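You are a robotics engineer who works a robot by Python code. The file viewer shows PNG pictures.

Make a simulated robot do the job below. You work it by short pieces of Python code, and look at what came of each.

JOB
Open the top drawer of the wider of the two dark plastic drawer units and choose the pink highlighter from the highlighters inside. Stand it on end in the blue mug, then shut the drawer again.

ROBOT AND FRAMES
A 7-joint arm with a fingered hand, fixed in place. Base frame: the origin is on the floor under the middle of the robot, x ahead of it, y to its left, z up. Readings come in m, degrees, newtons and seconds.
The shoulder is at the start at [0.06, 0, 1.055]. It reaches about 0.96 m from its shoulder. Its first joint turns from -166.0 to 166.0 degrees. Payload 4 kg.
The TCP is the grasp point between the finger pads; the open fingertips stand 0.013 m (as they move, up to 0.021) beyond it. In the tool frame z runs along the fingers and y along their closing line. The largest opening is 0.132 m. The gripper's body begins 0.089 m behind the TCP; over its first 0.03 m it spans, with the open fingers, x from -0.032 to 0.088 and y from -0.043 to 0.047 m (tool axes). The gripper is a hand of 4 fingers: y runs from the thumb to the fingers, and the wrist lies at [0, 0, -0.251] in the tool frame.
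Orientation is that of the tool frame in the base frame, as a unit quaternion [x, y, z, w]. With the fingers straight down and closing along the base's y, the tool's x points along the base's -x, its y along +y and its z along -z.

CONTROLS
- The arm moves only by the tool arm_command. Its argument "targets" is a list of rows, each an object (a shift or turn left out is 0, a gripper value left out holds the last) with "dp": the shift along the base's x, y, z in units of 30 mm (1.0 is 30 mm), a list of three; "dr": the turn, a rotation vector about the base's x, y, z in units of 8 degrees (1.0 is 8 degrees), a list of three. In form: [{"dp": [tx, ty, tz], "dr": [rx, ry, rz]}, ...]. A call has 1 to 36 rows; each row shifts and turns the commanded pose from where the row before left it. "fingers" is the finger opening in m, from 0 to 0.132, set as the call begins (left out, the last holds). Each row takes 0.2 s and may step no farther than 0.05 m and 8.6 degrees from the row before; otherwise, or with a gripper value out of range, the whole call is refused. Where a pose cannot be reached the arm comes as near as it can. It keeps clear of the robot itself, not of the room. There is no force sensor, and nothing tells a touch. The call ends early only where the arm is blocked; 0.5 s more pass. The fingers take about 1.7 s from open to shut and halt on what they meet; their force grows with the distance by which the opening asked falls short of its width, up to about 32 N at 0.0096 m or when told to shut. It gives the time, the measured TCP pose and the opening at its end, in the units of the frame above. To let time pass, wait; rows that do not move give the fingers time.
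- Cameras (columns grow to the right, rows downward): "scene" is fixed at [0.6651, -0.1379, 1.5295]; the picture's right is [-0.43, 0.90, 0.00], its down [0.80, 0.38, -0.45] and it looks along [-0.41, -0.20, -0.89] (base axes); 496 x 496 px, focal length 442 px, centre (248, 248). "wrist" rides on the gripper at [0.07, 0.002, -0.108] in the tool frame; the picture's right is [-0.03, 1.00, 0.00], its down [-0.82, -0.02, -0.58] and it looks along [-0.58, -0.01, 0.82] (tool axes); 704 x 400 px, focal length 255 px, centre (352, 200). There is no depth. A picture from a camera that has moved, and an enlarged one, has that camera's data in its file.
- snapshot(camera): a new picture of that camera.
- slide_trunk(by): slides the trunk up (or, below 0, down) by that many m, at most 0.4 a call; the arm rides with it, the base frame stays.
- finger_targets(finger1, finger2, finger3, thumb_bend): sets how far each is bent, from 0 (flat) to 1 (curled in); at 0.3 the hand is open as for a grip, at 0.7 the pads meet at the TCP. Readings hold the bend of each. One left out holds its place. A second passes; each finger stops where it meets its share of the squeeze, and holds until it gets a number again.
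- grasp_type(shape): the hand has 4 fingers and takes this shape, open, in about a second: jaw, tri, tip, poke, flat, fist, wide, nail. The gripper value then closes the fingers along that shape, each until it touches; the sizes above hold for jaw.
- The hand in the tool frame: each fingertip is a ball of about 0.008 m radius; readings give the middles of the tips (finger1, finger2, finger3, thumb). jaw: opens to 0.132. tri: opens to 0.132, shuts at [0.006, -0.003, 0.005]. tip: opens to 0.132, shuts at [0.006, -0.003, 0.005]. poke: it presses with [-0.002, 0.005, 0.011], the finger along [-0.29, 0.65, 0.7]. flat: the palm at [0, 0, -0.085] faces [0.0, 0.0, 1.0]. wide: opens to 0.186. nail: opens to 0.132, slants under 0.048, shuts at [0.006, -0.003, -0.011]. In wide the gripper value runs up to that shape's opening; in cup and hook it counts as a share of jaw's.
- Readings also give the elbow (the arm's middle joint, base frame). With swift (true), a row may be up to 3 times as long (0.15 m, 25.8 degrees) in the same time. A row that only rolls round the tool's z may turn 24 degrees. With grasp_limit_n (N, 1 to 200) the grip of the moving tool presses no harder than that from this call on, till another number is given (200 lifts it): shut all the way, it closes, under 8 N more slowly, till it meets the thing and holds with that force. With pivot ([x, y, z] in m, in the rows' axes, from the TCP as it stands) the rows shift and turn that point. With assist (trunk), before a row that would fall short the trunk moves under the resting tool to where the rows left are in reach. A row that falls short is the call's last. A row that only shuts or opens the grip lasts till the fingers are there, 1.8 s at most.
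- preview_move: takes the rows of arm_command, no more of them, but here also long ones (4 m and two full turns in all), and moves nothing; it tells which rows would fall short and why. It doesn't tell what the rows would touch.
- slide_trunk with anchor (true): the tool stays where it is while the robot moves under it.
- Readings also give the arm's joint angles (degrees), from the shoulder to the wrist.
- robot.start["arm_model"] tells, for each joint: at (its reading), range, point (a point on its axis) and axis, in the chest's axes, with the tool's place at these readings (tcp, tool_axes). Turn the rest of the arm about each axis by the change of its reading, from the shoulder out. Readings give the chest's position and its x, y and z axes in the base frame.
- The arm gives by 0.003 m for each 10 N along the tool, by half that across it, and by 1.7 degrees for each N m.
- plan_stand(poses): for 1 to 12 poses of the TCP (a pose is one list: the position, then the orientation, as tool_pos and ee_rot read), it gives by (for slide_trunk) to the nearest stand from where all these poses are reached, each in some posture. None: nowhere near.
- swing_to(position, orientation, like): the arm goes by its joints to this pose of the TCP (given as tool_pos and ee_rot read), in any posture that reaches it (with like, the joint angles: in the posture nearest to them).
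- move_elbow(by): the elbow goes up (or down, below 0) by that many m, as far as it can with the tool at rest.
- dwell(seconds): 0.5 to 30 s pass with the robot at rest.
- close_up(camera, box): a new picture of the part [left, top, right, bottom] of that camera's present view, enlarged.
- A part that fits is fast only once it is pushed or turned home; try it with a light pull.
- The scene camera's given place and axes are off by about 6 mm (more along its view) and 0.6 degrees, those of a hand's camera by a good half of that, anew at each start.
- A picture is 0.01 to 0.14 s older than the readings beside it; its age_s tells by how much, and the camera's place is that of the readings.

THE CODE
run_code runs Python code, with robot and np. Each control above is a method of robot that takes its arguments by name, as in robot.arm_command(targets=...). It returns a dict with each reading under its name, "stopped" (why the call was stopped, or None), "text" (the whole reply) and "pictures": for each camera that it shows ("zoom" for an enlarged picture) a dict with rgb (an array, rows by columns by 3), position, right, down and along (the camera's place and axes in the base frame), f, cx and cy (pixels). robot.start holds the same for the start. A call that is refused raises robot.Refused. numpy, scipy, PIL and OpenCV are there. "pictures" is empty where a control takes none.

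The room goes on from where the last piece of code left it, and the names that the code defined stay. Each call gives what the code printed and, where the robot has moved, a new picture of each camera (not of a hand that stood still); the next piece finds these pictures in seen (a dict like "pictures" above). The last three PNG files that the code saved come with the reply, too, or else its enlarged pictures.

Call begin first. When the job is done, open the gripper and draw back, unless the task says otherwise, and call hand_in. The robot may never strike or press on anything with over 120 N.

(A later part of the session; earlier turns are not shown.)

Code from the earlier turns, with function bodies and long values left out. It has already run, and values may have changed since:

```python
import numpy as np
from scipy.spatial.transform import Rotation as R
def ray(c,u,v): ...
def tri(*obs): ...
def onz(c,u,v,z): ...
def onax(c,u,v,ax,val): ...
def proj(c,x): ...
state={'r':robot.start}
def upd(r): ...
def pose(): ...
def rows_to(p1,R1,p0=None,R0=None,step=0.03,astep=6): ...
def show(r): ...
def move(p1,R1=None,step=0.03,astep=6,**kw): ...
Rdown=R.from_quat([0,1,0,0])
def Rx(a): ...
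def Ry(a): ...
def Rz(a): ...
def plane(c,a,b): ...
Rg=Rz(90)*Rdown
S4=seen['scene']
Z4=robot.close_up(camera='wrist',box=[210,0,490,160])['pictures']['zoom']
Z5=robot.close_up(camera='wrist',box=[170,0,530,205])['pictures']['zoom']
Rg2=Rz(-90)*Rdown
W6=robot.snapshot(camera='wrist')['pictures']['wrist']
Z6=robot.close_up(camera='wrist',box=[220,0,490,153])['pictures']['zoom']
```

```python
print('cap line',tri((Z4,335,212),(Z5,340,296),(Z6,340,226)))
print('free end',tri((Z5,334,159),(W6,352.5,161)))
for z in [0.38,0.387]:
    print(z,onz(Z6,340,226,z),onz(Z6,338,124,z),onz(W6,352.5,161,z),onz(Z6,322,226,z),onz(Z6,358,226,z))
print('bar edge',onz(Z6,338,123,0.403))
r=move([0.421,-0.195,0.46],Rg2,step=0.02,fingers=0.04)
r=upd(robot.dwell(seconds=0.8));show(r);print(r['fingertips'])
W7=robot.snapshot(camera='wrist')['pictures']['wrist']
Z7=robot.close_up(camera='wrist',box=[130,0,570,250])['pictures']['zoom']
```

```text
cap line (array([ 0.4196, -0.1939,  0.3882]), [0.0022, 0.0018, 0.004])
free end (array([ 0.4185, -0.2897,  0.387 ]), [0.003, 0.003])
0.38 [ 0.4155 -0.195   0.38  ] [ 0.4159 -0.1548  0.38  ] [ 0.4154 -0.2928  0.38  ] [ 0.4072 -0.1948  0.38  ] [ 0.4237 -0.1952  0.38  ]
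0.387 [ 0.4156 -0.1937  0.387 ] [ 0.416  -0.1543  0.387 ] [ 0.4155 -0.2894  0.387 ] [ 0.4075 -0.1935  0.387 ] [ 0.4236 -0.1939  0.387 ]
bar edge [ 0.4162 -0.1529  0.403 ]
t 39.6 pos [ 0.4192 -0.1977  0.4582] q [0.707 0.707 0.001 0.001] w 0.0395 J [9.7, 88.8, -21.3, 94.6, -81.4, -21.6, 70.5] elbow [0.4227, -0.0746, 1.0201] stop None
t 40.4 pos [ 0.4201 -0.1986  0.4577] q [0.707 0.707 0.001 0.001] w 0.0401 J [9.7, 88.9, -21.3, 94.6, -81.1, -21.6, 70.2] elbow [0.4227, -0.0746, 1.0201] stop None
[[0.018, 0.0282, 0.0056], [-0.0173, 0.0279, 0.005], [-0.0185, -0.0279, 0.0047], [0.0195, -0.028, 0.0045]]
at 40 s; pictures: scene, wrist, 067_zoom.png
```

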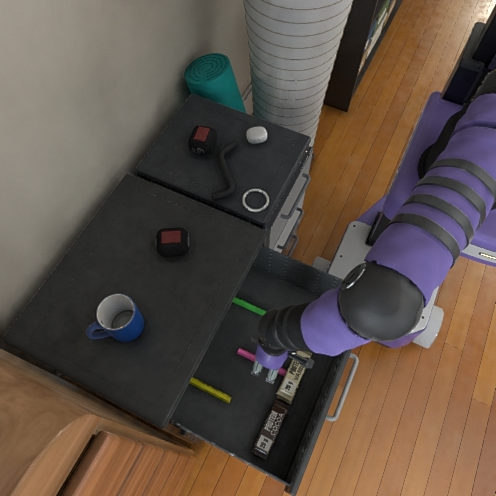

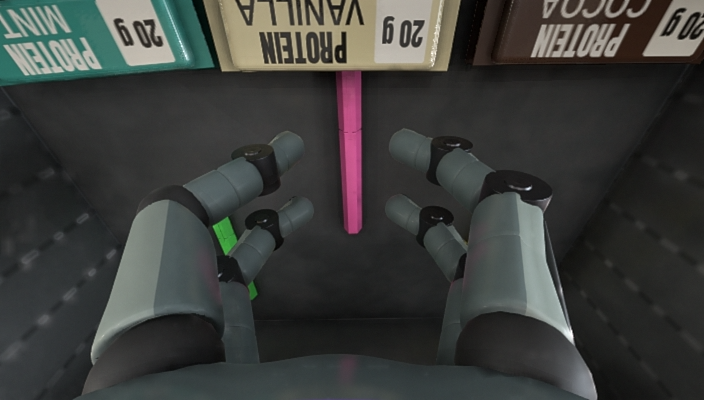

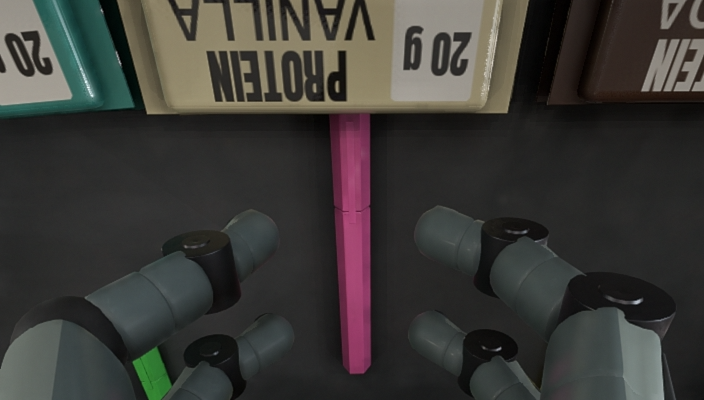

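```python
print('cap line',tri((Z6,340,226),(Z7,352,210)))
print('free end',tri((W6,352.5,161),(Z7,357,373)))
print(onz(Z7,352,210,0.387),onz(Z7,357,373,0.387),onz(Z7,350,113,0.403))
r=move([0.4186,-0.188,0.40],Rg2,step=0.012)
r=upd(robot.dwell(seconds=0.5));show(r);print(r['fingertips'])
W8=robot.snapshot(camera='wrist')['pictures']['wrist']
Z8=robot.close_up(camera='wrist',box=[100,20,600,304])['pictures']['zoom']
```

```text
cap line (array([ 0.416 , -0.1938,  0.3862]), [0.0005, 0.0005])
free end (array([ 0.4162, -0.2859,  0.3942]), [0.0006, 0.0006])
[ 0.4165 -0.1935  0.387 ] [ 0.4166 -0.2925  0.387 ] [ 0.4171 -0.1518  0.403 ]
t 41.7 pos [ 0.4187 -0.1875  0.4019] q [0.707 0.707 0.    0.   ] w 0.0401 J [10.3, 96.8, -19.1, 86.1, -80.6, -19.3, 71.9] elbow [0.4184, -0.0771, 0.9659] stop None
t 42.2 pos [ 0.419  -0.1875  0.4018] q [0.707 0.707 0.001 0.001] w 0.0401 J [10.3, 96.8, -19.1, 86.1, -80.4, -19.3, 71.8] elbow [0.4184, -0.0771, 0.9659] stop None
[[0.018, 0.0282, 0.0056], [-0.0173, 0.0279, 0.005], [-0.0185, -0.0279, 0.0047], [0.0195, -0.028, 0.0045]]
at 42 s; pictures: scene, wrist, 072_zoom.png
```

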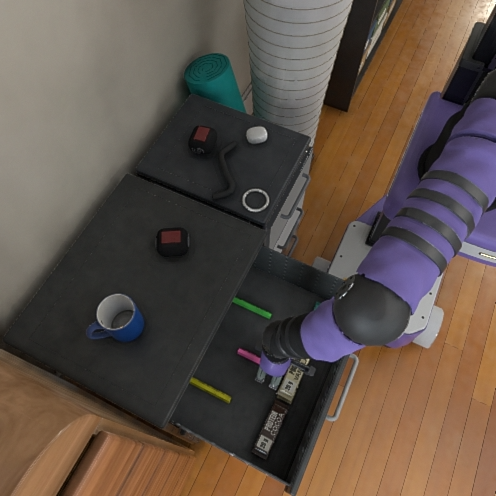

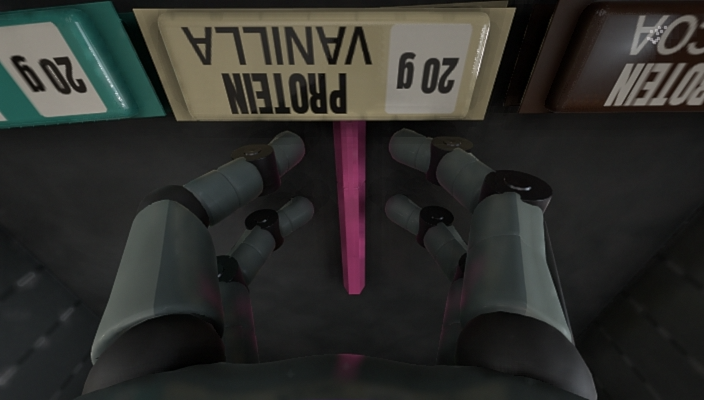

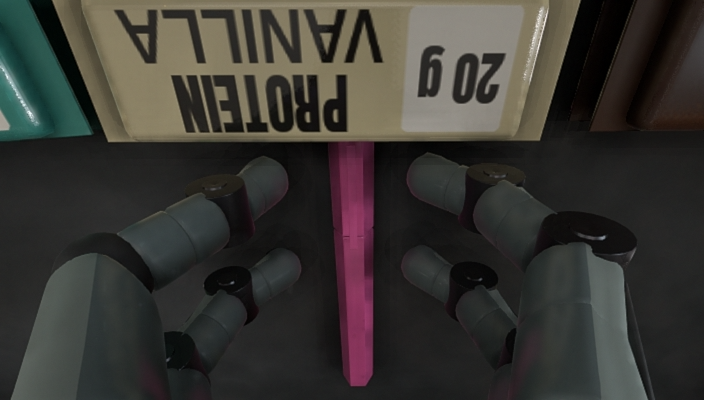

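```python
print('cap line',tri((Z6,340,226),(Z7,352,210),(Z8,353,236)))
r=upd(robot.arm_command(targets=[{'dp':[0.0005/0.03,0,-0.005/0.03]}]*2));show(r)
zc=0.3918
for i in range(4):
    r=upd(robot.arm_command(targets=[{'dp':[0,0,-0.002/0.03]}]));zc-=0.002
    print(round(zc,4),r['tool_pos'],r['fingertips'],r['grip_width'])
    if r['tool_pos'][2]-zc>0.0015: break
Z9=robot.close_up(camera='wrist',box=[200,80,500,250])['pictures']['zoom']
```

```text
cap line (array([ 0.4162, -0.1932,  0.3886]), [0.0006, 0.0004, 0.0003])
t 42.9 pos [ 0.4213 -0.1859  0.3949] q [0.708 0.707 0.    0.   ] w 0.0403 J [10.5, 98.2, -18.9, 84.1, -81.8, -18.9, 73.6] elbow [0.4152, -0.077, 0.9604] stop None
0.3898 [0.4202, -0.1866, 0.394] [[0.0184, 0.0278, 0.0051], [-0.0185, 0.0271, 0.0043], [-0.0185, -0.0279, 0.0047], [0.0195, -0.028, 0.0045]] 0.0406
at 44 s; pictures: scene, wrist, 076_zoom.png
```

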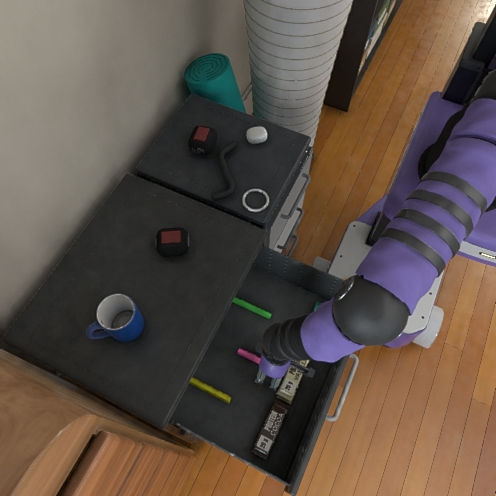

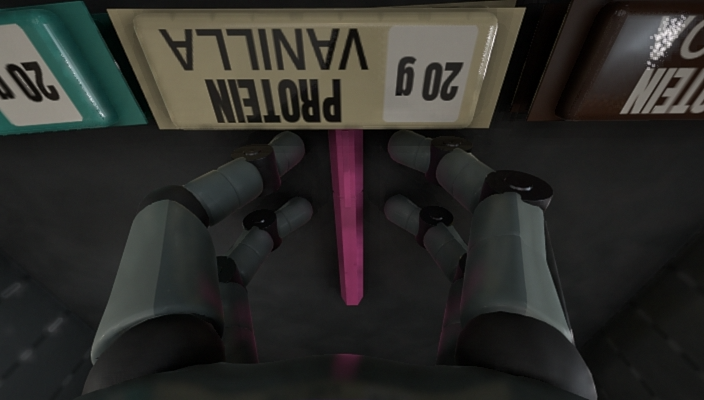

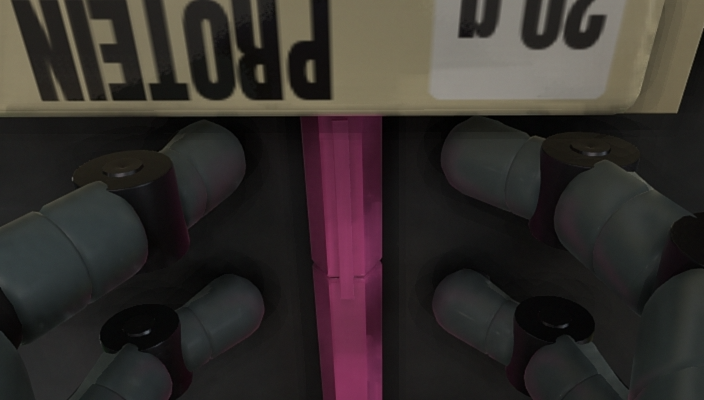

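```python
r=upd(robot.dwell(seconds=0.6));print(r['text'])
def tips(r):
    return np.array(r['tool_pos'])+R.from_quat(r['ee_rot']).apply(np.array(r['fingertips']))
Z10=robot.close_up(camera='wrist',box=[200,100,500,310])['pictures']['zoom']
print(tips(r)); print([proj(Z10,t) for t in tips(r)])
print('cap line',tri((Z7,352,210),(Z9,347,277)),tri((Z6,340,226),(Z9,347,277)))
```

```text
time: 44.2
tool_pos: [0.4205, -0.1867, 0.3942]
ee_rot: [0.708, 0.707, 0.0, 0.002]
grip_width: 0.0403
shape: jaw
bend: [0.59, 0.59, 0.58, 0.58]
fingertips: [[0.0184, 0.0278, 0.0051], [-0.0185, 0.0271, 0.0043], [-0.0179, -0.0296, 0.0047], [0.0195, -0.028, 0.0045]]
joint angles: [10.5, 98.2, -18.9, 84.0, -81.8, -18.8, 73.7]
elbow: [0.4125, -0.075, 0.9639]
trunk travel left (down, up): [-0.493, 0.097]
chest position: [0.0002, -0.0001, 1.0467]
chest axes: [[1.0, -0.0001, 0.0004], [0.0001, 1.0, -0.0003], [-0.0004, 0.0003, 1.0]]
[[ 0.4483 -0.1684  0.3891]
 [ 0.4476 -0.2053  0.39  ]
 [ 0.3909 -0.2046  0.3895]
 [ 0.3925 -0.1672  0.3896]]
[array([465.6593, 100.1813]), array([450.0247, 217.4207]), array([257.5245, 218.1378]), array([243.1998, 101.4667])]
cap line (array([ 0.4164, -0.1924,  0.3901]), [0.0002, 0.0002]) (array([ 0.4159, -0.1934,  0.3887]), [0.0003, 0.0003])
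at 44 s; pictures: scene, wrist, 079_zoom.png
```

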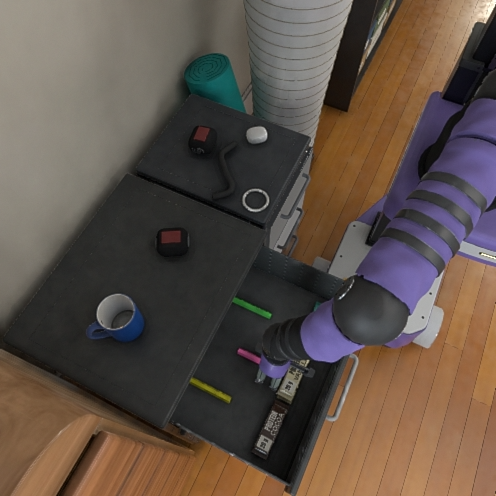

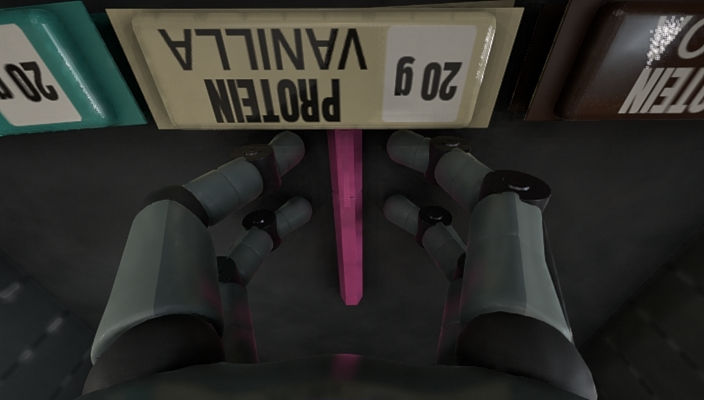

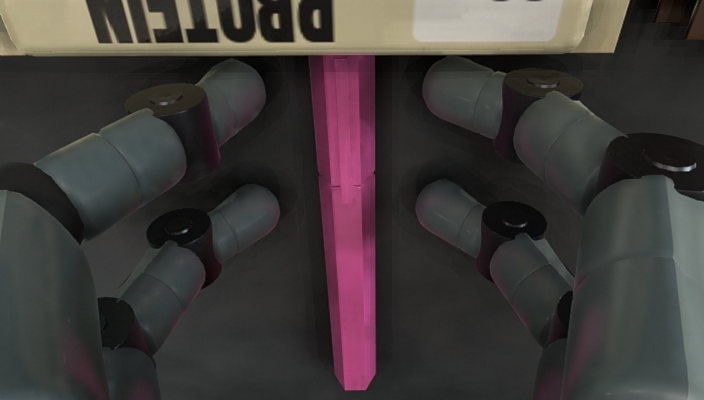

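```python
zprev=state['r']['tool_pos'][2]
for i in range(3):
    r=upd(robot.arm_command(targets=[{'dp':[0,0,-0.002/0.03]},{'dp':[0,0,0]}]))
    print(r['tool_pos'],r['ee_rot'],r['fingertips'],r['grip_width'],r['chest position'])
    if zprev-r['tool_pos'][2]<0.0008 and i>0: break
    zprev=r['tool_pos'][2]
Z11=robot.close_up(camera='wrist',box=[200,100,500,310])['pictures']['zoom']
```

```text
[0.4199, -0.1867, 0.3943] [0.707, 0.707, -0.001, 0.001] [[0.019, 0.0286, 0.0048], [-0.0181, 0.028, 0.0054], [-0.0182, -0.0282, 0.0056], [0.0195, -0.028, 0.0045]] 0.0397 [-0.0007, 0.0004, 1.0467]
[0.4199, -0.1867, 0.3943] [0.707, 0.707, -0.001, 0.002] [[0.019, 0.0286, 0.0048], [-0.0181, 0.028, 0.0054], [-0.0182, -0.0282, 0.0056], [0.0195, -0.028, 0.0045]] 0.0402 [-0.0007, 0.0004, 1.0467]
at 46 s; pictures: scene, wrist, 083_zoom.png
```

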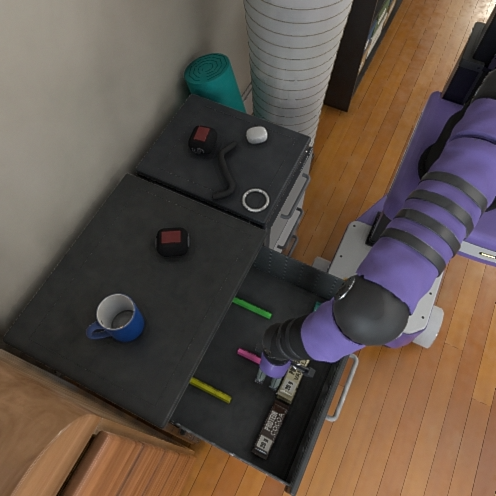

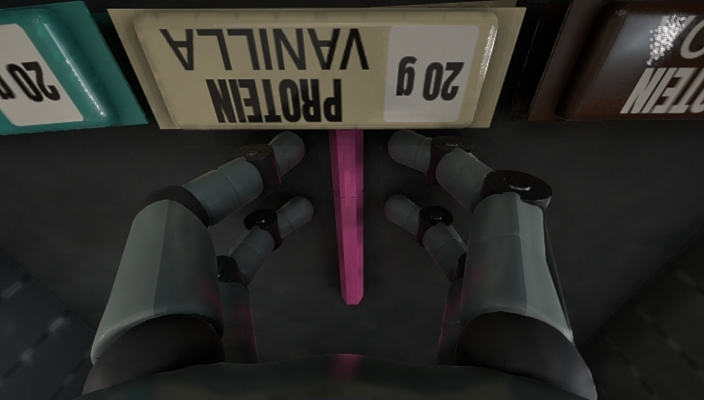

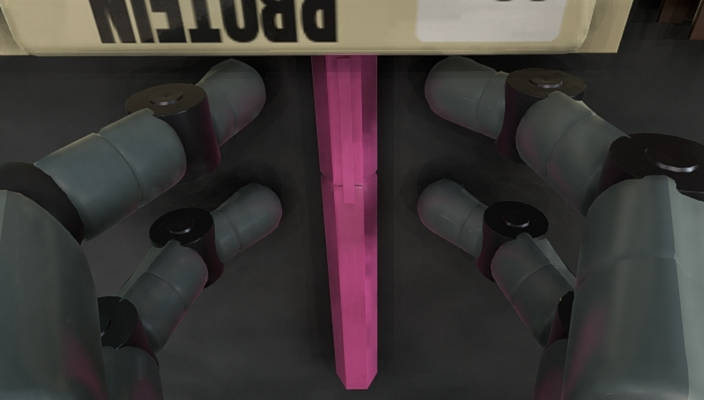

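```python
for i in range(6):
    r=upd(robot.arm_command(targets=[{'dp':[0,0,0.002/0.03]},{'dp':[0,0,0]}]))
    print(r['tool_pos'],r['ee_rot'],r['fingertips'],r['grip_width'])
    if r['tool_pos'][2]>0.3951: break
```

```text
[0.42, -0.1867, 0.3943] [0.707, 0.707, -0.002, 0.001] [[0.019, 0.0286, 0.0048], [-0.0181, 0.028, 0.0054], [-0.0182, -0.0282, 0.0056], [0.0195, -0.028, 0.0045]] 0.0404
[0.4213, -0.1859, 0.3947] [0.707, 0.707, -0.001, 0.0] [[0.0181, 0.0263, 0.0049], [-0.0181, 0.028, 0.0054], [-0.0182, -0.0282, 0.0056], [0.0195, -0.028, 0.0045]] 0.0396
[0.4212, -0.1864, 0.3947] [0.707, 0.707, 0.001, 0.001] [[0.0185, 0.0283, 0.0058], [-0.0174, 0.0294, 0.0049], [-0.0182, -0.0282, 0.0056], [0.0195, -0.028, 0.0045]] 0.0404
[0.4221, -0.1863, 0.3946] [0.707, 0.708, 0.003, 0.003] [[0.0179, 0.0303, 0.0049], [-0.0184, 0.0288, 0.005], [-0.0182, -0.0282, 0.0056], [0.0195, -0.028, 0.0045]] 0.0412
[0.4219, -0.1862, 0.3968] [0.706, 0.708, 0.0, 0.001] [[0.0172, 0.0293, 0.0046], [-0.0185, 0.0283, 0.0047], [-0.0182, -0.0282, 0.0056], [0.0195, -0.028, 0.0045]] 0.041
at 50 s; pictures: scene, wrist
```

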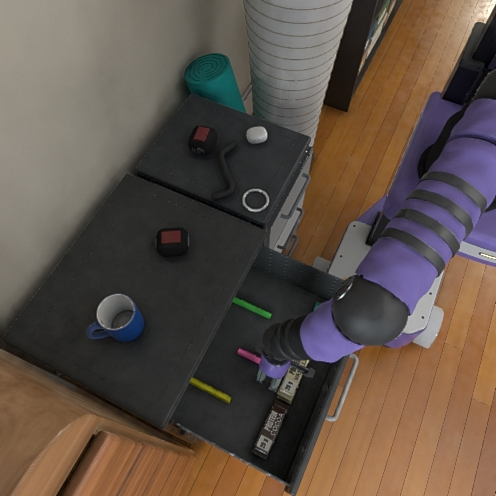

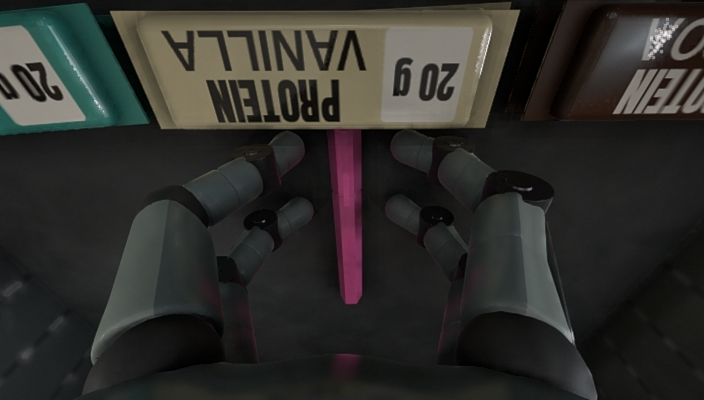

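```python
r=upd(robot.arm_command(targets=[{'dp':[-0.001/0.03,0,-0.0013/0.03]},{'dp':[0,0,0]}]));show(r)
r=upd(robot.arm_command(targets=[{'dp':[0,0,0]}]*6,fingers=0.0,grasp_limit_n=10));show(r);print(r['fingertips'],r['bend'])
Z12=robot.close_up(camera='wrist',box=[200,100,500,310])['pictures']['zoom']
```

```text
t 50.4 pos [ 0.4199 -0.1875  0.3941] q [0.706 0.708 0.    0.001] w 0.0405 J [10.7, 98.1, -18.8, 84.2, -81.8, -18.9, 73.3] elbow [0.4135, -0.0771, 0.9583] stop None
t 52.6 pos [ 0.4191 -0.187   0.3947] q [0.706 0.708 0.001 0.   ] w 0.0095 J [10.7, 98.0, -18.8, 84.3, -81.8, -18.9, 73.3] elbow [0.4117, -0.0795, 0.9597] stop None
[[0.0181, 0.0142, 0.0052], [-0.0178, 0.0117, 0.0051], [-0.0187, -0.014, 0.0053], [0.0188, -0.0116, 0.0052]] [0.67, 0.68, 0.67, 0.68]
at 53 s; pictures: scene, wrist, 093_zoom.png
```

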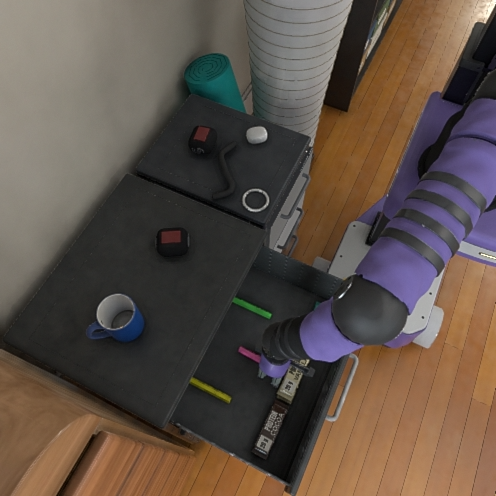

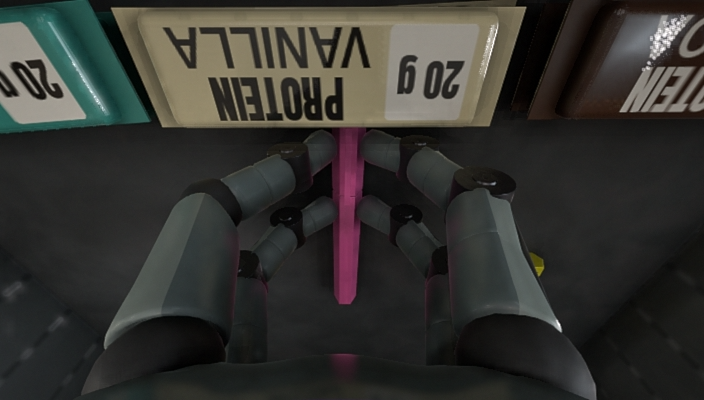

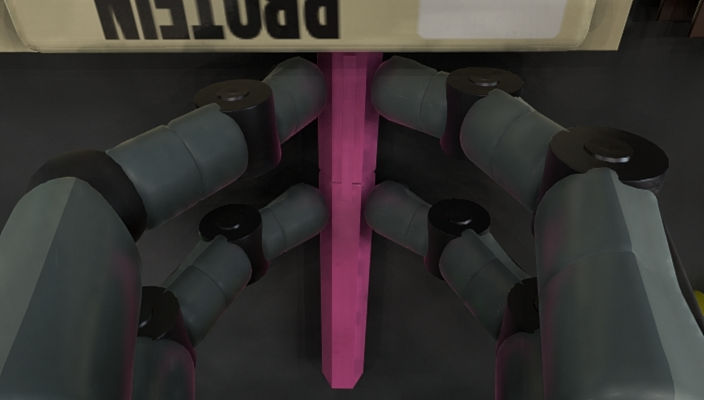

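```python
rows=[{'dp':[0,-0.004/0.03,0.001/0.03]}]*2+[{'dp':[0,0,0.005/0.03]}]*8
r=upd(robot.arm_command(targets=rows));show(r);print(r['fingertips'],r['bend'])
Z13=robot.close_up(camera='wrist',box=[150,80,550,320])['pictures']['zoom']
```

```text
t 55.1 pos [ 0.4193 -0.1931  0.4365] q [0.706 0.708 0.    0.001] w 0.0 J [10.7, 91.9, -19.6, 91.4, -80.4, -19.9, 69.7] elbow [0.4192, -0.0805, 1.0003] stop None
[[0.0179, 0.0058, 0.0045], [-0.0175, 0.0037, 0.0054], [-0.019, -0.0069, 0.0046], [0.019, -0.0041, 0.0054]] [0.71, 0.72, 0.71, 0.7]
at 55 s; pictures: scene, wrist, 096_zoom.png
```

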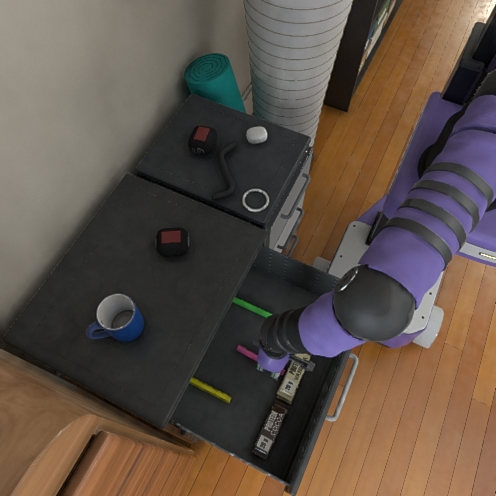

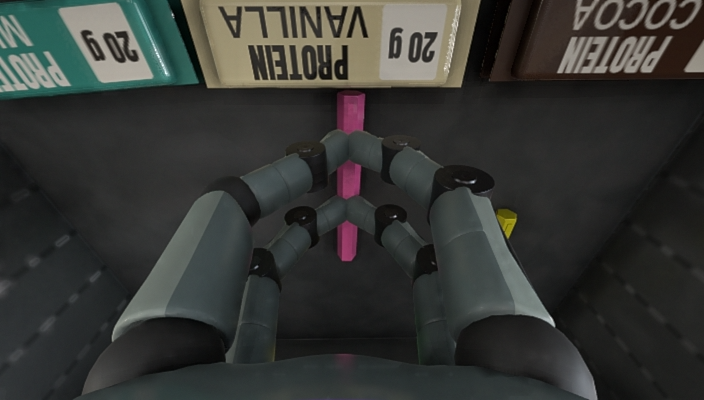

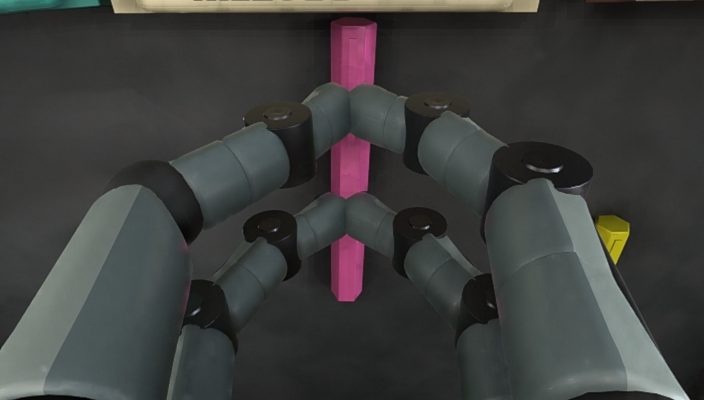

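```python
r=move([0.419,-0.195,0.45],Rg2,step=0.012)
r=upd(robot.grasp_type(shape='nail'));print(r['text'])
r=upd(robot.arm_command(targets=[{'dp':[0,0,0]}]*8,fingers=0.028));print(r['text'])
W14=robot.snapshot(camera='wrist')['pictures']['wrist']
Z14=robot.close_up(camera='wrist',box=[150,60,550,288])['pictures']['zoom']
```

```text
t 55.8 pos [ 0.4188 -0.1957  0.4506] q [0.706 0.708 0.    0.001] w 0.0 J [10.6, 89.7, -19.9, 93.7, -80.5, -20.2, 69.2] elbow [0.42, -0.0785, 1.0136] stop None
time: 56.7
tool_pos: [0.4186, -0.1957, 0.4506]
ee_rot: [0.706, 0.708, 0.0, 0.001]
grip_width: 0.121
shape: nail
bend: [0.32, 0.33, 0.32, 0.33]
fingertips: [[0.0186, 0.0698, 0.0066], [-0.0181, 0.0694, 0.0073], [-0.0181, -0.0692, 0.0071], [0.0189, -0.0678, 0.0074]]
joint angles: [10.6, 89.7, -19.9, 93.7, -80.7, -20.2, 69.3]
elbow: [0.42, -0.0785, 1.0136]
trunk travel left (down, up): [-0.493, 0.097]
chest position: [0.0004, 0.0004, 1.0471]
chest axes: [[1.0, -0.0001, -0.0002], [0.0001, 1.0, 0.0], [0.0002, 0.0, 1.0]]
time: 60.3
tool_pos: [0.4186, -0.1957, 0.4508]
ee_rot: [0.706, 0.708, 0.0, 0.001]
grip_width: 0.0287
shape: nail
bend: [0.66, 0.66, 0.66, 0.52]
fingertips: [[0.018, 0.0221, -0.0106], [-0.0181, 0.0225, -0.011], [-0.0181, -0.0215, -0.011], [0.0187, -0.0226, -0.0107]]
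joint angles: [10.6, 89.6, -19.9, 93.7, -80.7, -20.2, 69.3]
elbow: [0.4226, -0.0817, 1.0147]
joints allow a turn about the tool's z of: [360.0, -260.0]
trunk travel left (down, up): [-0.493, 0.097]
chest position: [0.0004, 0.0004, 1.0471]
chest axes: [[1.0, -0.0001, -0.0002], [0.0001, 1.0, 0.0], [0.0002, 0.0, 1.0]]
at 60 s; pictures: scene, wrist, 102_zoom.png
```

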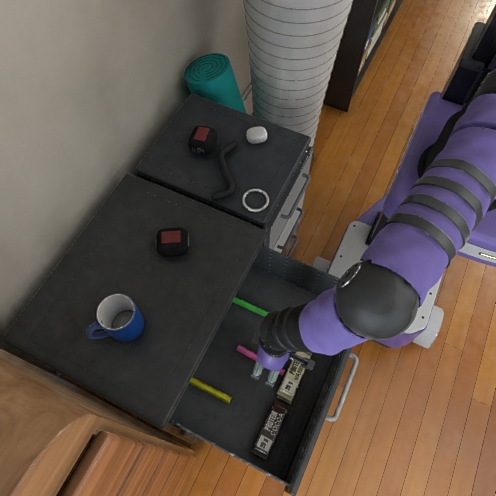

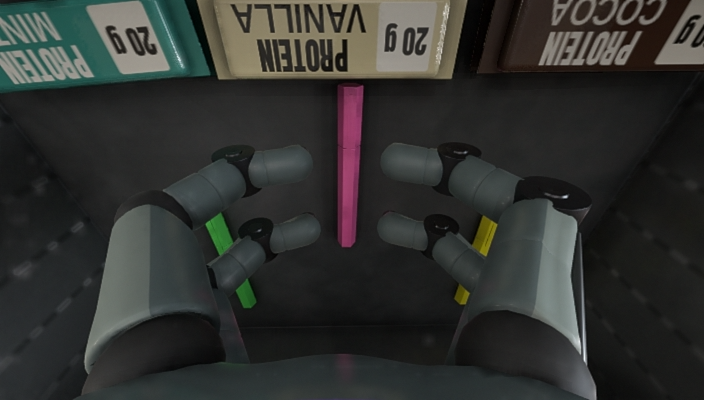

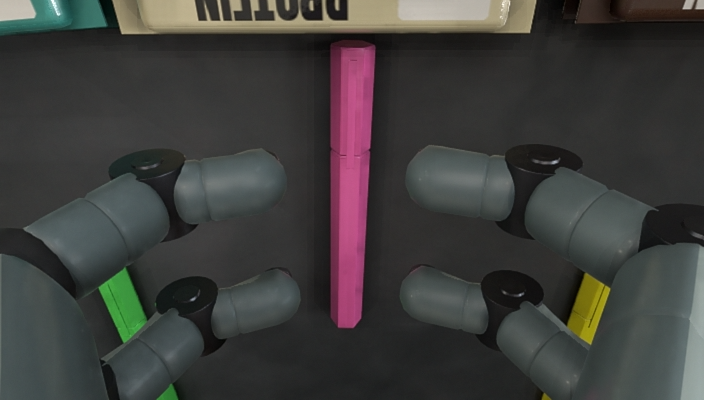

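```python
a=onz(Z14,353,47,0.388);b=onz(Z14,346.5,326,0.388);c=onz(Z14,350,154,0.388);print(a,b,c)
yaw=np.degrees(np.arctan2(-(a[0]-b[0]),a[1]-b[1]));print(yaw)
print([proj(Z14,t) for t in tips(state['r'])])
Rg3=Rz(yaw)*Rg2
yt=a[1]-0.034
xt=np.interp(yt,[b[1],a[1]],[b[0],a[0]])+0.0027
print(xt,yt)
r=move([xt,yt,0.392],Rg3,step=0.01)
r=upd(robot.dwell(seconds=0.5));show(r)
Z15=robot.close_up(camera='wrist',box=[200,100,500,310])['pictures']['zoom']
```

```text
[ 0.4171 -0.1592  0.388 ] [ 0.4097 -0.298   0.388 ] [ 0.4147 -0.1998  0.388 ]
-3.0528371621510333
[array([450.9425, 189.9085]), array([440.722 , 301.3244]), array([289.1815, 304.5024]), array([267.7618, 192.1234])]
0.4179527951871403 -0.1932255930748521
t 61.9 pos [ 0.4198 -0.194   0.3904] q [ 0.726  0.688 -0.001 -0.003] w 0.0287 J [12.3, 98.6, -18.4, 82.6, -86.1, -18.4, 79.5] elbow [0.4075, -0.0894, 0.9604] stop None
t 62.4 pos [ 0.4201 -0.194   0.3907] q [ 0.726  0.688 -0.001 -0.003] w 0.0287 J [12.3, 98.6, -18.4, 82.6, -85.9, -18.3, 79.2] elbow [0.4075, -0.0894, 0.9604] stop None
at 62 s; pictures: scene, wrist, 106_zoom.png
```

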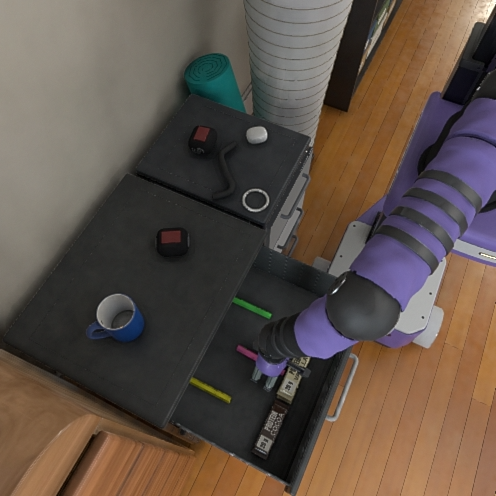

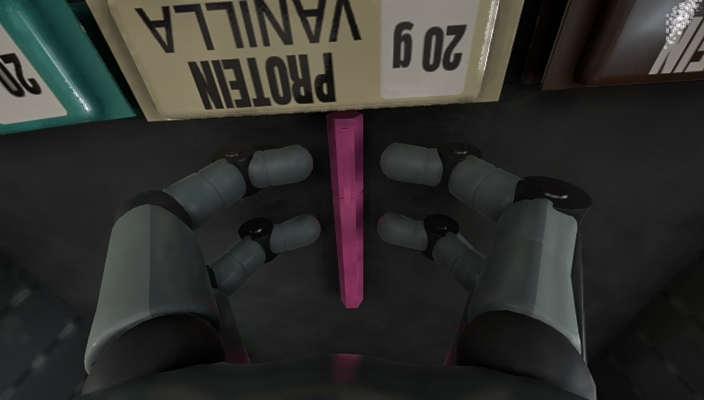

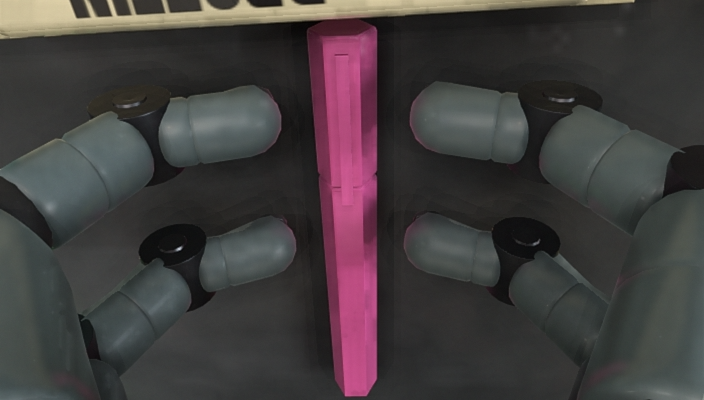

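```python
z0=state['r']['tool_pos'][2]
r=upd(robot.arm_command(targets=[{'dp':[-0.0005/0.03,0,-0.003/0.03]}]*2));zc=z0-0.006;print(zc,r['tool_pos'])
for i in range(7):
    r=upd(robot.arm_command(targets=[{'dp':[0,0,-0.002/0.03]},{'dp':[0,0,0]}]));zc-=0.002
    print(round(zc,4),r['tool_pos'],r['fingertips'],r['grip_width'])
    if r['tool_pos'][2]-zc>0.002: break
Z16=robot.close_up(camera='wrist',box=[200,100,500,330])['pictures']['zoom']
```

```text
0.3847 [0.4187, -0.1928, 0.3852]
0.3827 [0.4183, -0.1944, 0.3829] [[0.018, 0.0221, -0.0106], [-0.0181, 0.0225, -0.011], [-0.0181, -0.0215, -0.011], [0.0187, -0.0226, -0.0107]] 0.0287
0.3807 [0.4182, -0.193, 0.3804] [[0.018, 0.0221, -0.0106], [-0.0181, 0.0225, -0.011], [-0.0181, -0.0215, -0.011], [0.0187, -0.0226, -0.0107]] 0.0287
0.3787 [0.418, -0.1923, 0.379] [[0.018, 0.0221, -0.0106], [-0.0181, 0.0225, -0.011], [-0.0181, -0.0215, -0.011], [0.0187, -0.0226, -0.0107]] 0.0287
0.3767 [0.4165, -0.1931, 0.3772] [[0.018, 0.0221, -0.0106], [-0.0181, 0.0225, -0.011], [-0.0181, -0.0215, -0.011], [0.0187, -0.0226, -0.0107]] 0.0287
0.3747 [0.4181, -0.1924, 0.3787] [[0.018, 0.0221, -0.0106], [-0.0181, 0.0225, -0.011], [-0.0181, -0.0215, -0.011], [0.0187, -0.0226, -0.0107]] 0.0287
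at 66 s; pictures: scene, wrist, 114_zoom.png
```

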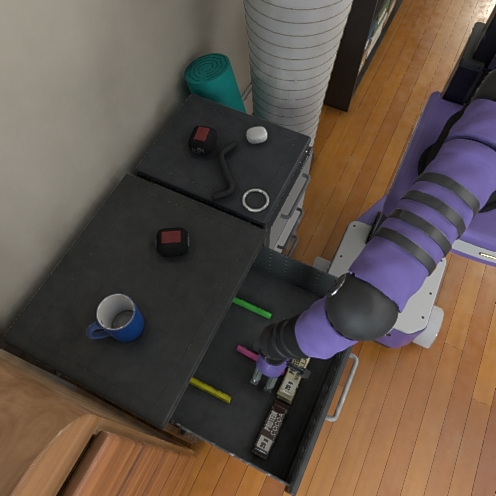

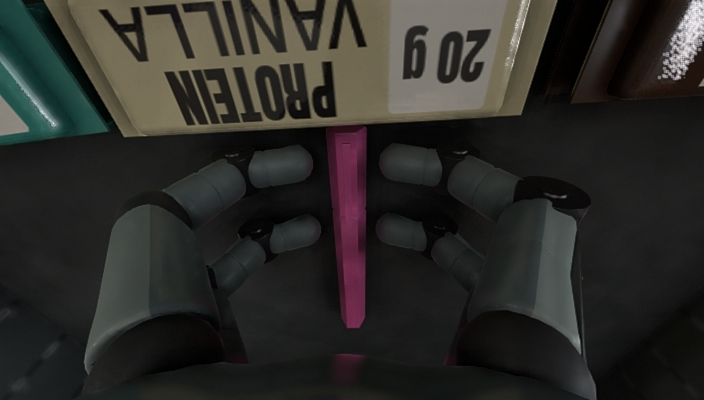

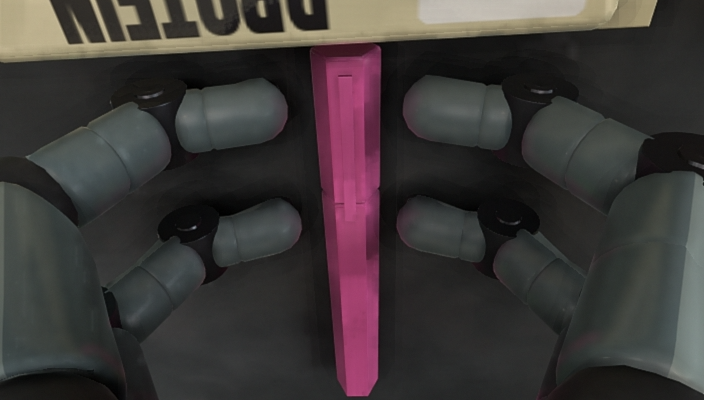

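```python
r=upd(robot.arm_command(targets=[{'dp':[0,0,0.002/0.03]}]));show(r)
r=upd(robot.arm_command(targets=[{'dp':[0,0,0]}]*8,fingers=0.0,grasp_limit_n=5));show(r);print(r['fingertips'],r['bend'])
Z17=robot.close_up(camera='wrist',box=[200,100,500,330])['pictures']['zoom']
r=upd(robot.arm_command(targets=[{'dp':[0,0,0.004/0.03]}]*3));show(r);print(r['fingertips'],r['bend'])
Z18=robot.close_up(camera='wrist',box=[200,100,500,330])['pictures']['zoom']
```

```text
t 66.7 pos [ 0.4177 -0.1927  0.3789] q [ 0.725  0.689  0.    -0.002] w 0.029 J [12.5, 100.7, -18.3, 80.2, -86.4, -18.0, 80.3] elbow [0.4052, -0.0891, 0.9438] stop None
t 68.4 pos [ 0.4174 -0.1938  0.3757] q [ 0.726  0.688 -0.001 -0.003] w 0.0135 J [12.5, 100.8, -18.3, 80.1, -86.5, -18.0, 80.4] elbow [0.4046, -0.0896, 0.9419] stop None
[[0.018, 0.0124, -0.0105], [-0.0176, 0.0141, -0.0105], [-0.0182, -0.0143, -0.0104], [0.0193, -0.0162, -0.0113]] [0.73, 0.72, 0.72, 0.55]
t 69.4 pos [ 0.4194 -0.1928  0.39  ] q [ 0.726  0.688  0.    -0.002] w 0.0134 J [12.3, 98.6, -18.1, 82.7, -85.3, -18.0, 78.5] elbow [0.4063, -0.0895, 0.9585] stop None
[[0.018, 0.0124, -0.0105], [-0.0176, 0.0141, -0.0105], [-0.0182, -0.0143, -0.0104], [0.0193, -0.0162, -0.0113]] [0.73, 0.72, 0.72, 0.55]
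at 69 s; pictures: scene, wrist, 118_zoom.png, 120_zoom.png
```

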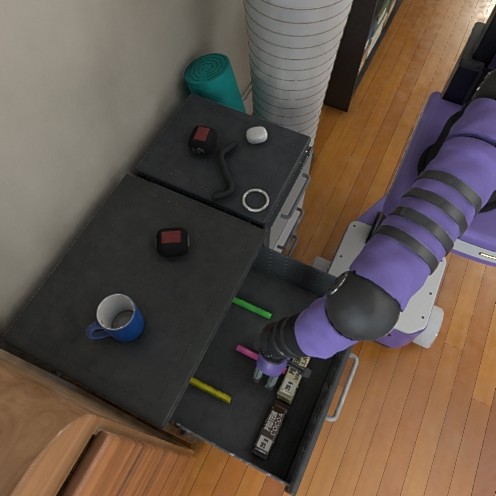

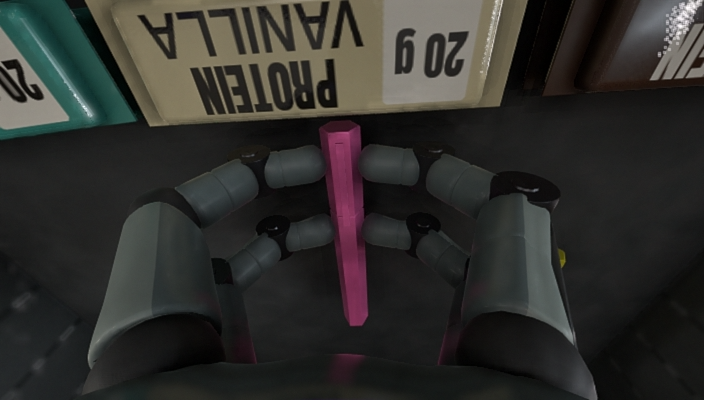

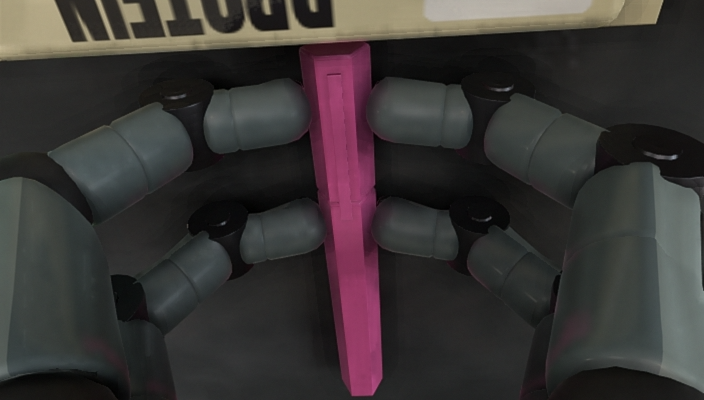

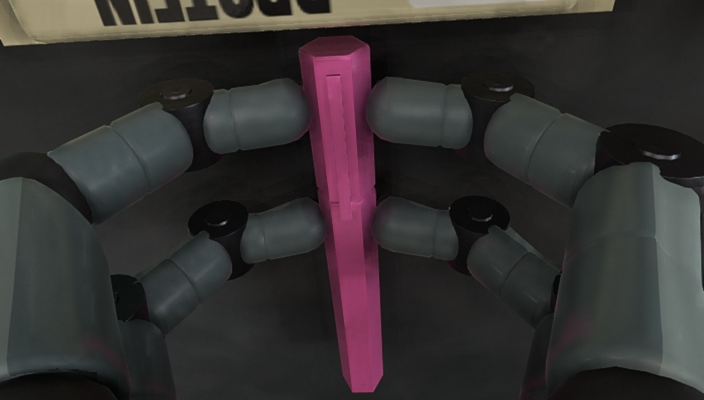

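```python
r=upd(robot.arm_command(targets=[{'dp':[0,0,0.008/0.03]}]*8));show(r)
Z19=robot.close_up(camera='wrist',box=[200,100,500,330])['pictures']['zoom']
if r['grip_width']>0.01:
    r=move([0.42,-0.18,0.70],Rg3,step=0.015);print(r['fingertips'])
    Z20=robot.close_up(camera='wrist',box=[200,100,500,330])['pictures']['zoom']
```

```text
t 71.4 pos [ 0.4172 -0.1929  0.4538] q [ 0.726  0.688  0.    -0.002] w 0.0134 J [11.6, 88.7, -18.5, 94.3, -82.0, -18.7, 72.5] elbow [0.4204, -0.085, 1.0209] stop None
t 75.2 pos [ 0.4187 -0.1796  0.701 ] q [ 0.726  0.688  0.    -0.002] w 0.0131 J [-0.5, 55.2, -32.4, 120.2, -108.5, -27.8, 94.2] elbow [0.3814, -0.0204, 1.2399] stop None
[[0.018, 0.0124, -0.0105], [-0.0176, 0.0141, -0.0105], [-0.0182, -0.0143, -0.0104], [0.0193, -0.0162, -0.0113]]
at 75 s; pictures: scene, wrist, 123_zoom.png, 125_zoom.png
```

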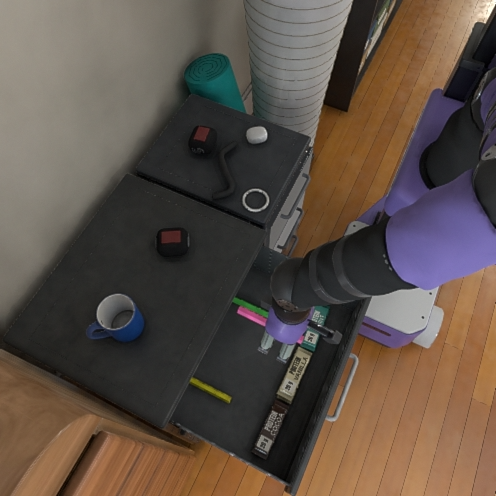

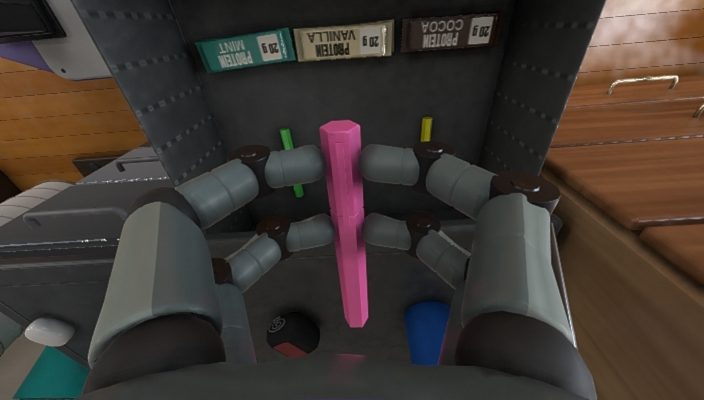

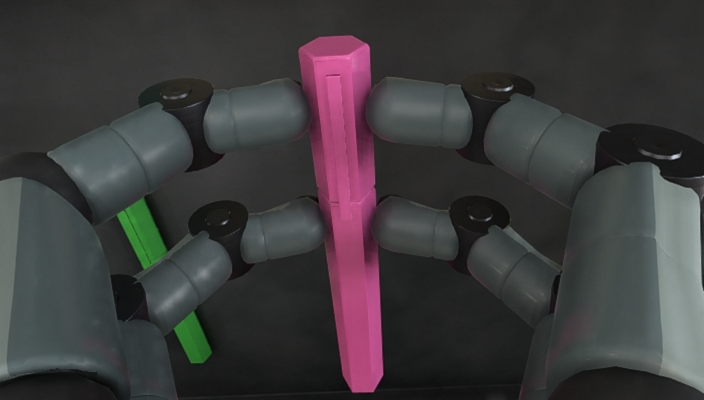

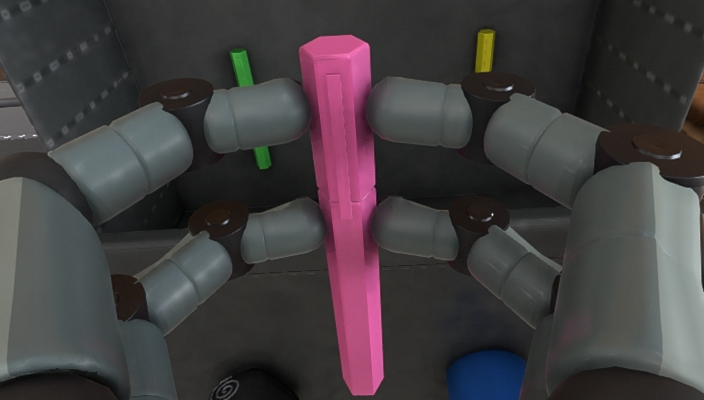

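```python
Rf=Rx(-90)*Rg
def chain(wps,step=0.03,astep=6):
    p,Q=pose();rows=[]
    for p1,Q1 in wps:
        rows+=rows_to(p1,Q1,p,Q,step=step,astep=astep);p,Q=np.array(p1),Q1
    return rows
wps=[([0.43,-0.22,0.73],Rdown),([0.45,-0.26,0.76],Rg),([0.5,-0.42,0.83],Rf),([0.515,-0.52,0.82],Rf),([0.515,-0.52,0.70],Rf)]
rows=chain(wps,step=0.06,astep=15);print(len(rows))
print(robot.preview_move(targets=rows)['text'])
```

```text
23
would fall short: row 21, 22, 23 (row 21: joint 2, 5 at its end (1 is at the shoulder); short by 0.025 m and 1.0 degrees; another posture of the arm reaches the last pose; with assist the robot looks for a place from which the rows are in reach)
fingertips at the last pose, as now bent (base frame): [[0.503, -0.51, 0.717], [0.503, -0.51, 0.681], [0.531, -0.51, 0.681], [0.532, -0.51, 0.718]]
at 75 s; pictures: scene, wrist
```

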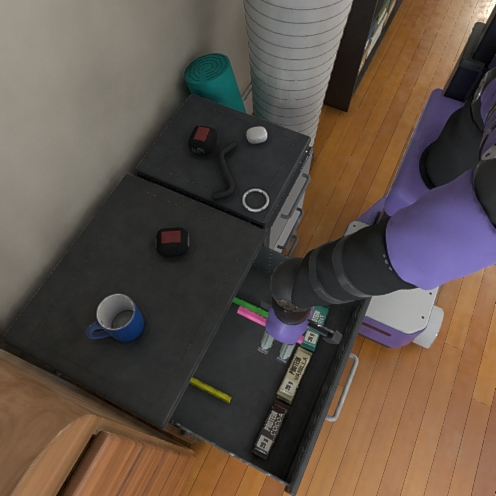

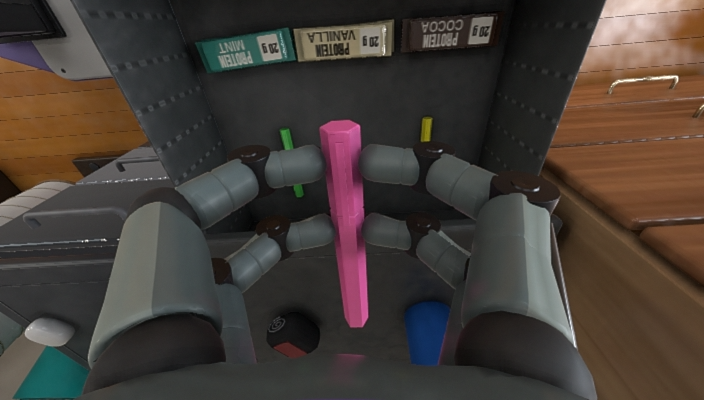

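```python
AM=robot.start['arm_model']
def fk(J,chest=np.array([0,0,1.05])):
    T=np.eye(4);pts=[]
    for j in range(7):
        pts.append(T[:3,:3]@np.array(AM['point'][j])+T[:3,3]+chest)
        Q=R.from_rotvec(np.array(AM['axis'][j])/np.linalg.norm(AM['axis'][j])*np.radians(J[j]-AM['at'][j])).as_matrix()
        p=np.array(AM['point'][j]);M=np.eye(4);M[:3,:3]=Q;M[:3,3]=p-Q@p;T=T@M
    return T[:3,:3]@np.array(AM['tcp'])+T[:3,3]+chest,T[:3,:3]@np.array(AM['tool_axes']).T,np.array(pts)
print(fk(state['r']['joint angles'])[:2])
for yw in [-20,0,15,30,45]:
  for tl in [90,80]:
    Q=Rz(yw)*Rx(-tl)*Rg
    wps=[([0.43,-0.22,0.73],Rdown),([0.45,-0.26,0.76],Rg),([0.48,-0.42,0.83],Q),([0.515,-0.52,0.82],Q),([0.515,-0.52,0.69],Q)]
    rows=chain(wps,step=0.06,astep=15)
    print(yw,tl,len(rows),robot.preview_move(targets=rows)['text'].split('\n')[0])
```

```text
(array([ 0.4194, -0.1792,  0.6964]), array([[ 0.0523,  0.9986, -0.0023],
       [ 0.9986, -0.0523,  0.0037],
       [ 0.0036, -0.0025, -1.    ]]))
-20 90 25 would fall short: row 24, 25 (row 24: joint 2, 5 at its end (1 is at the shoulder); short by 0.044 m and 1.0 degrees; the last pose is in reach with the trunk moved by -0.15 m; with assist the robot looks for a place from which the rows are in reach)
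-20 80 24 would fall short: row 24 (row 24: joint 2, 5 at its end (1 is at the shoulder); short by 0.008 m and 0.0 degrees; another posture of the arm reaches the last pose; with assist the robot looks for a place from which the rows are in reach)
0 90 24 would fall short: row 21, 22, 23, 24 (row 21: joint 2, 5 at its end (1 is at the shoulder); short by 0.036 m and 1.0 degrees; another posture of the arm reaches the last pose; with assist the robot looks for a place from which the rows are in reach)
0 80 24 would fall short: row 24 (row 24: joint 2, 5 at its end (1 is at the shoulder); short by 0.042 m and 0.0 degrees; another posture of the arm reaches the last pose; with assist the robot looks for a place from which the rows are in reach)
15 90 25 every row is in reach
15 80 24 every row is in reach
30 90 25 every row is in reach
30 80 24 every row is in reach
45 90 25 every row is in reach
45 80 24 would fall short: row 22, 23, 24 (row 22: joint 2, 7 at its end (1 is at the shoulder); short by 0.035 m and 1.0 degrees; another posture of the arm reaches the last pose; with assist the robot looks for a place from which the rows are in reach)
at 75 s; pictures: scene, wrist
```

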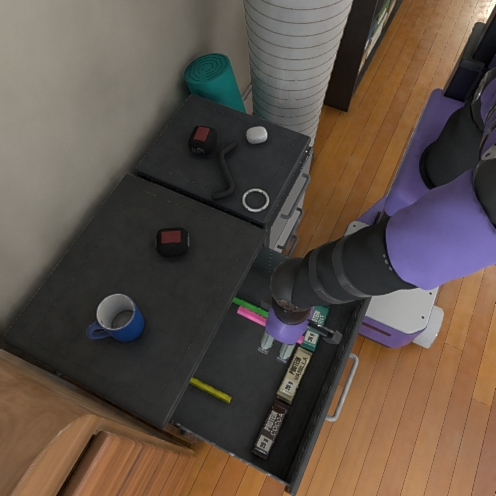

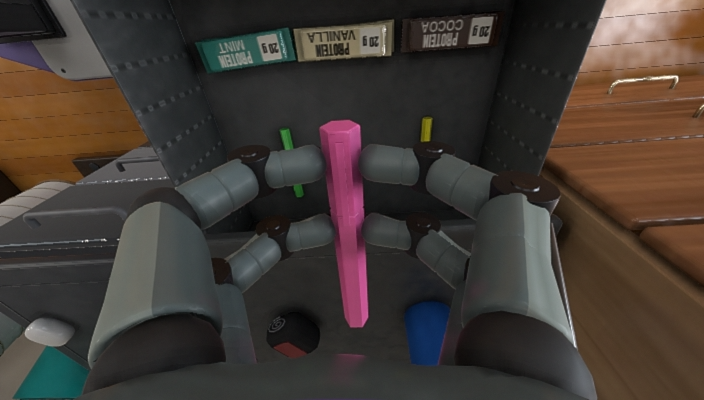

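```python
Rf=Rz(25)*Rx(-86)*Rg
wps=[([0.43,-0.22,0.73],Rdown),([0.45,-0.26,0.76],Rg),([0.48,-0.42,0.83],Rf),([0.515,-0.52,0.82],Rf),([0.515,-0.52,0.69],Rf)]
print(robot.preview_move(targets=chain(wps,step=0.06,astep=15))['text'])
r=move([0.43,-0.22,0.73],Rdown,astep=6)
r=move([0.45,-0.26,0.76],Rg,astep=6)
print(r['fingertips'])
```

```text
every row is in reach
fingertips at the last pose, as now bent (base frame): [[0.501, -0.517, 0.708], [0.499, -0.515, 0.672], [0.524, -0.504, 0.672], [0.527, -0.505, 0.709]]
t 78.8 pos [ 0.4315 -0.2193  0.7294] q [0.    1.    0.002 0.001] w 0.0131 J [13.7, 48.7, -21.0, 115.6, -136.8, -23.6, 21.4] elbow [0.3495, -0.0845, 1.2743] stop None
t 82.3 pos [ 0.4527 -0.2609  0.7607] q [-0.705  0.709  0.001  0.001] w 0.0132 J [14.8, 48.0, -24.9, 108.1, -143.3, -32.2, -64.0] elbow [0.3454, -0.091, 1.2757] stop None
[[0.018, 0.0124, -0.0105], [-0.0176, 0.0141, -0.0105], [-0.0182, -0.0143, -0.0104], [0.0193, -0.0162, -0.0113]]
at 82 s; pictures: scene, wrist
```

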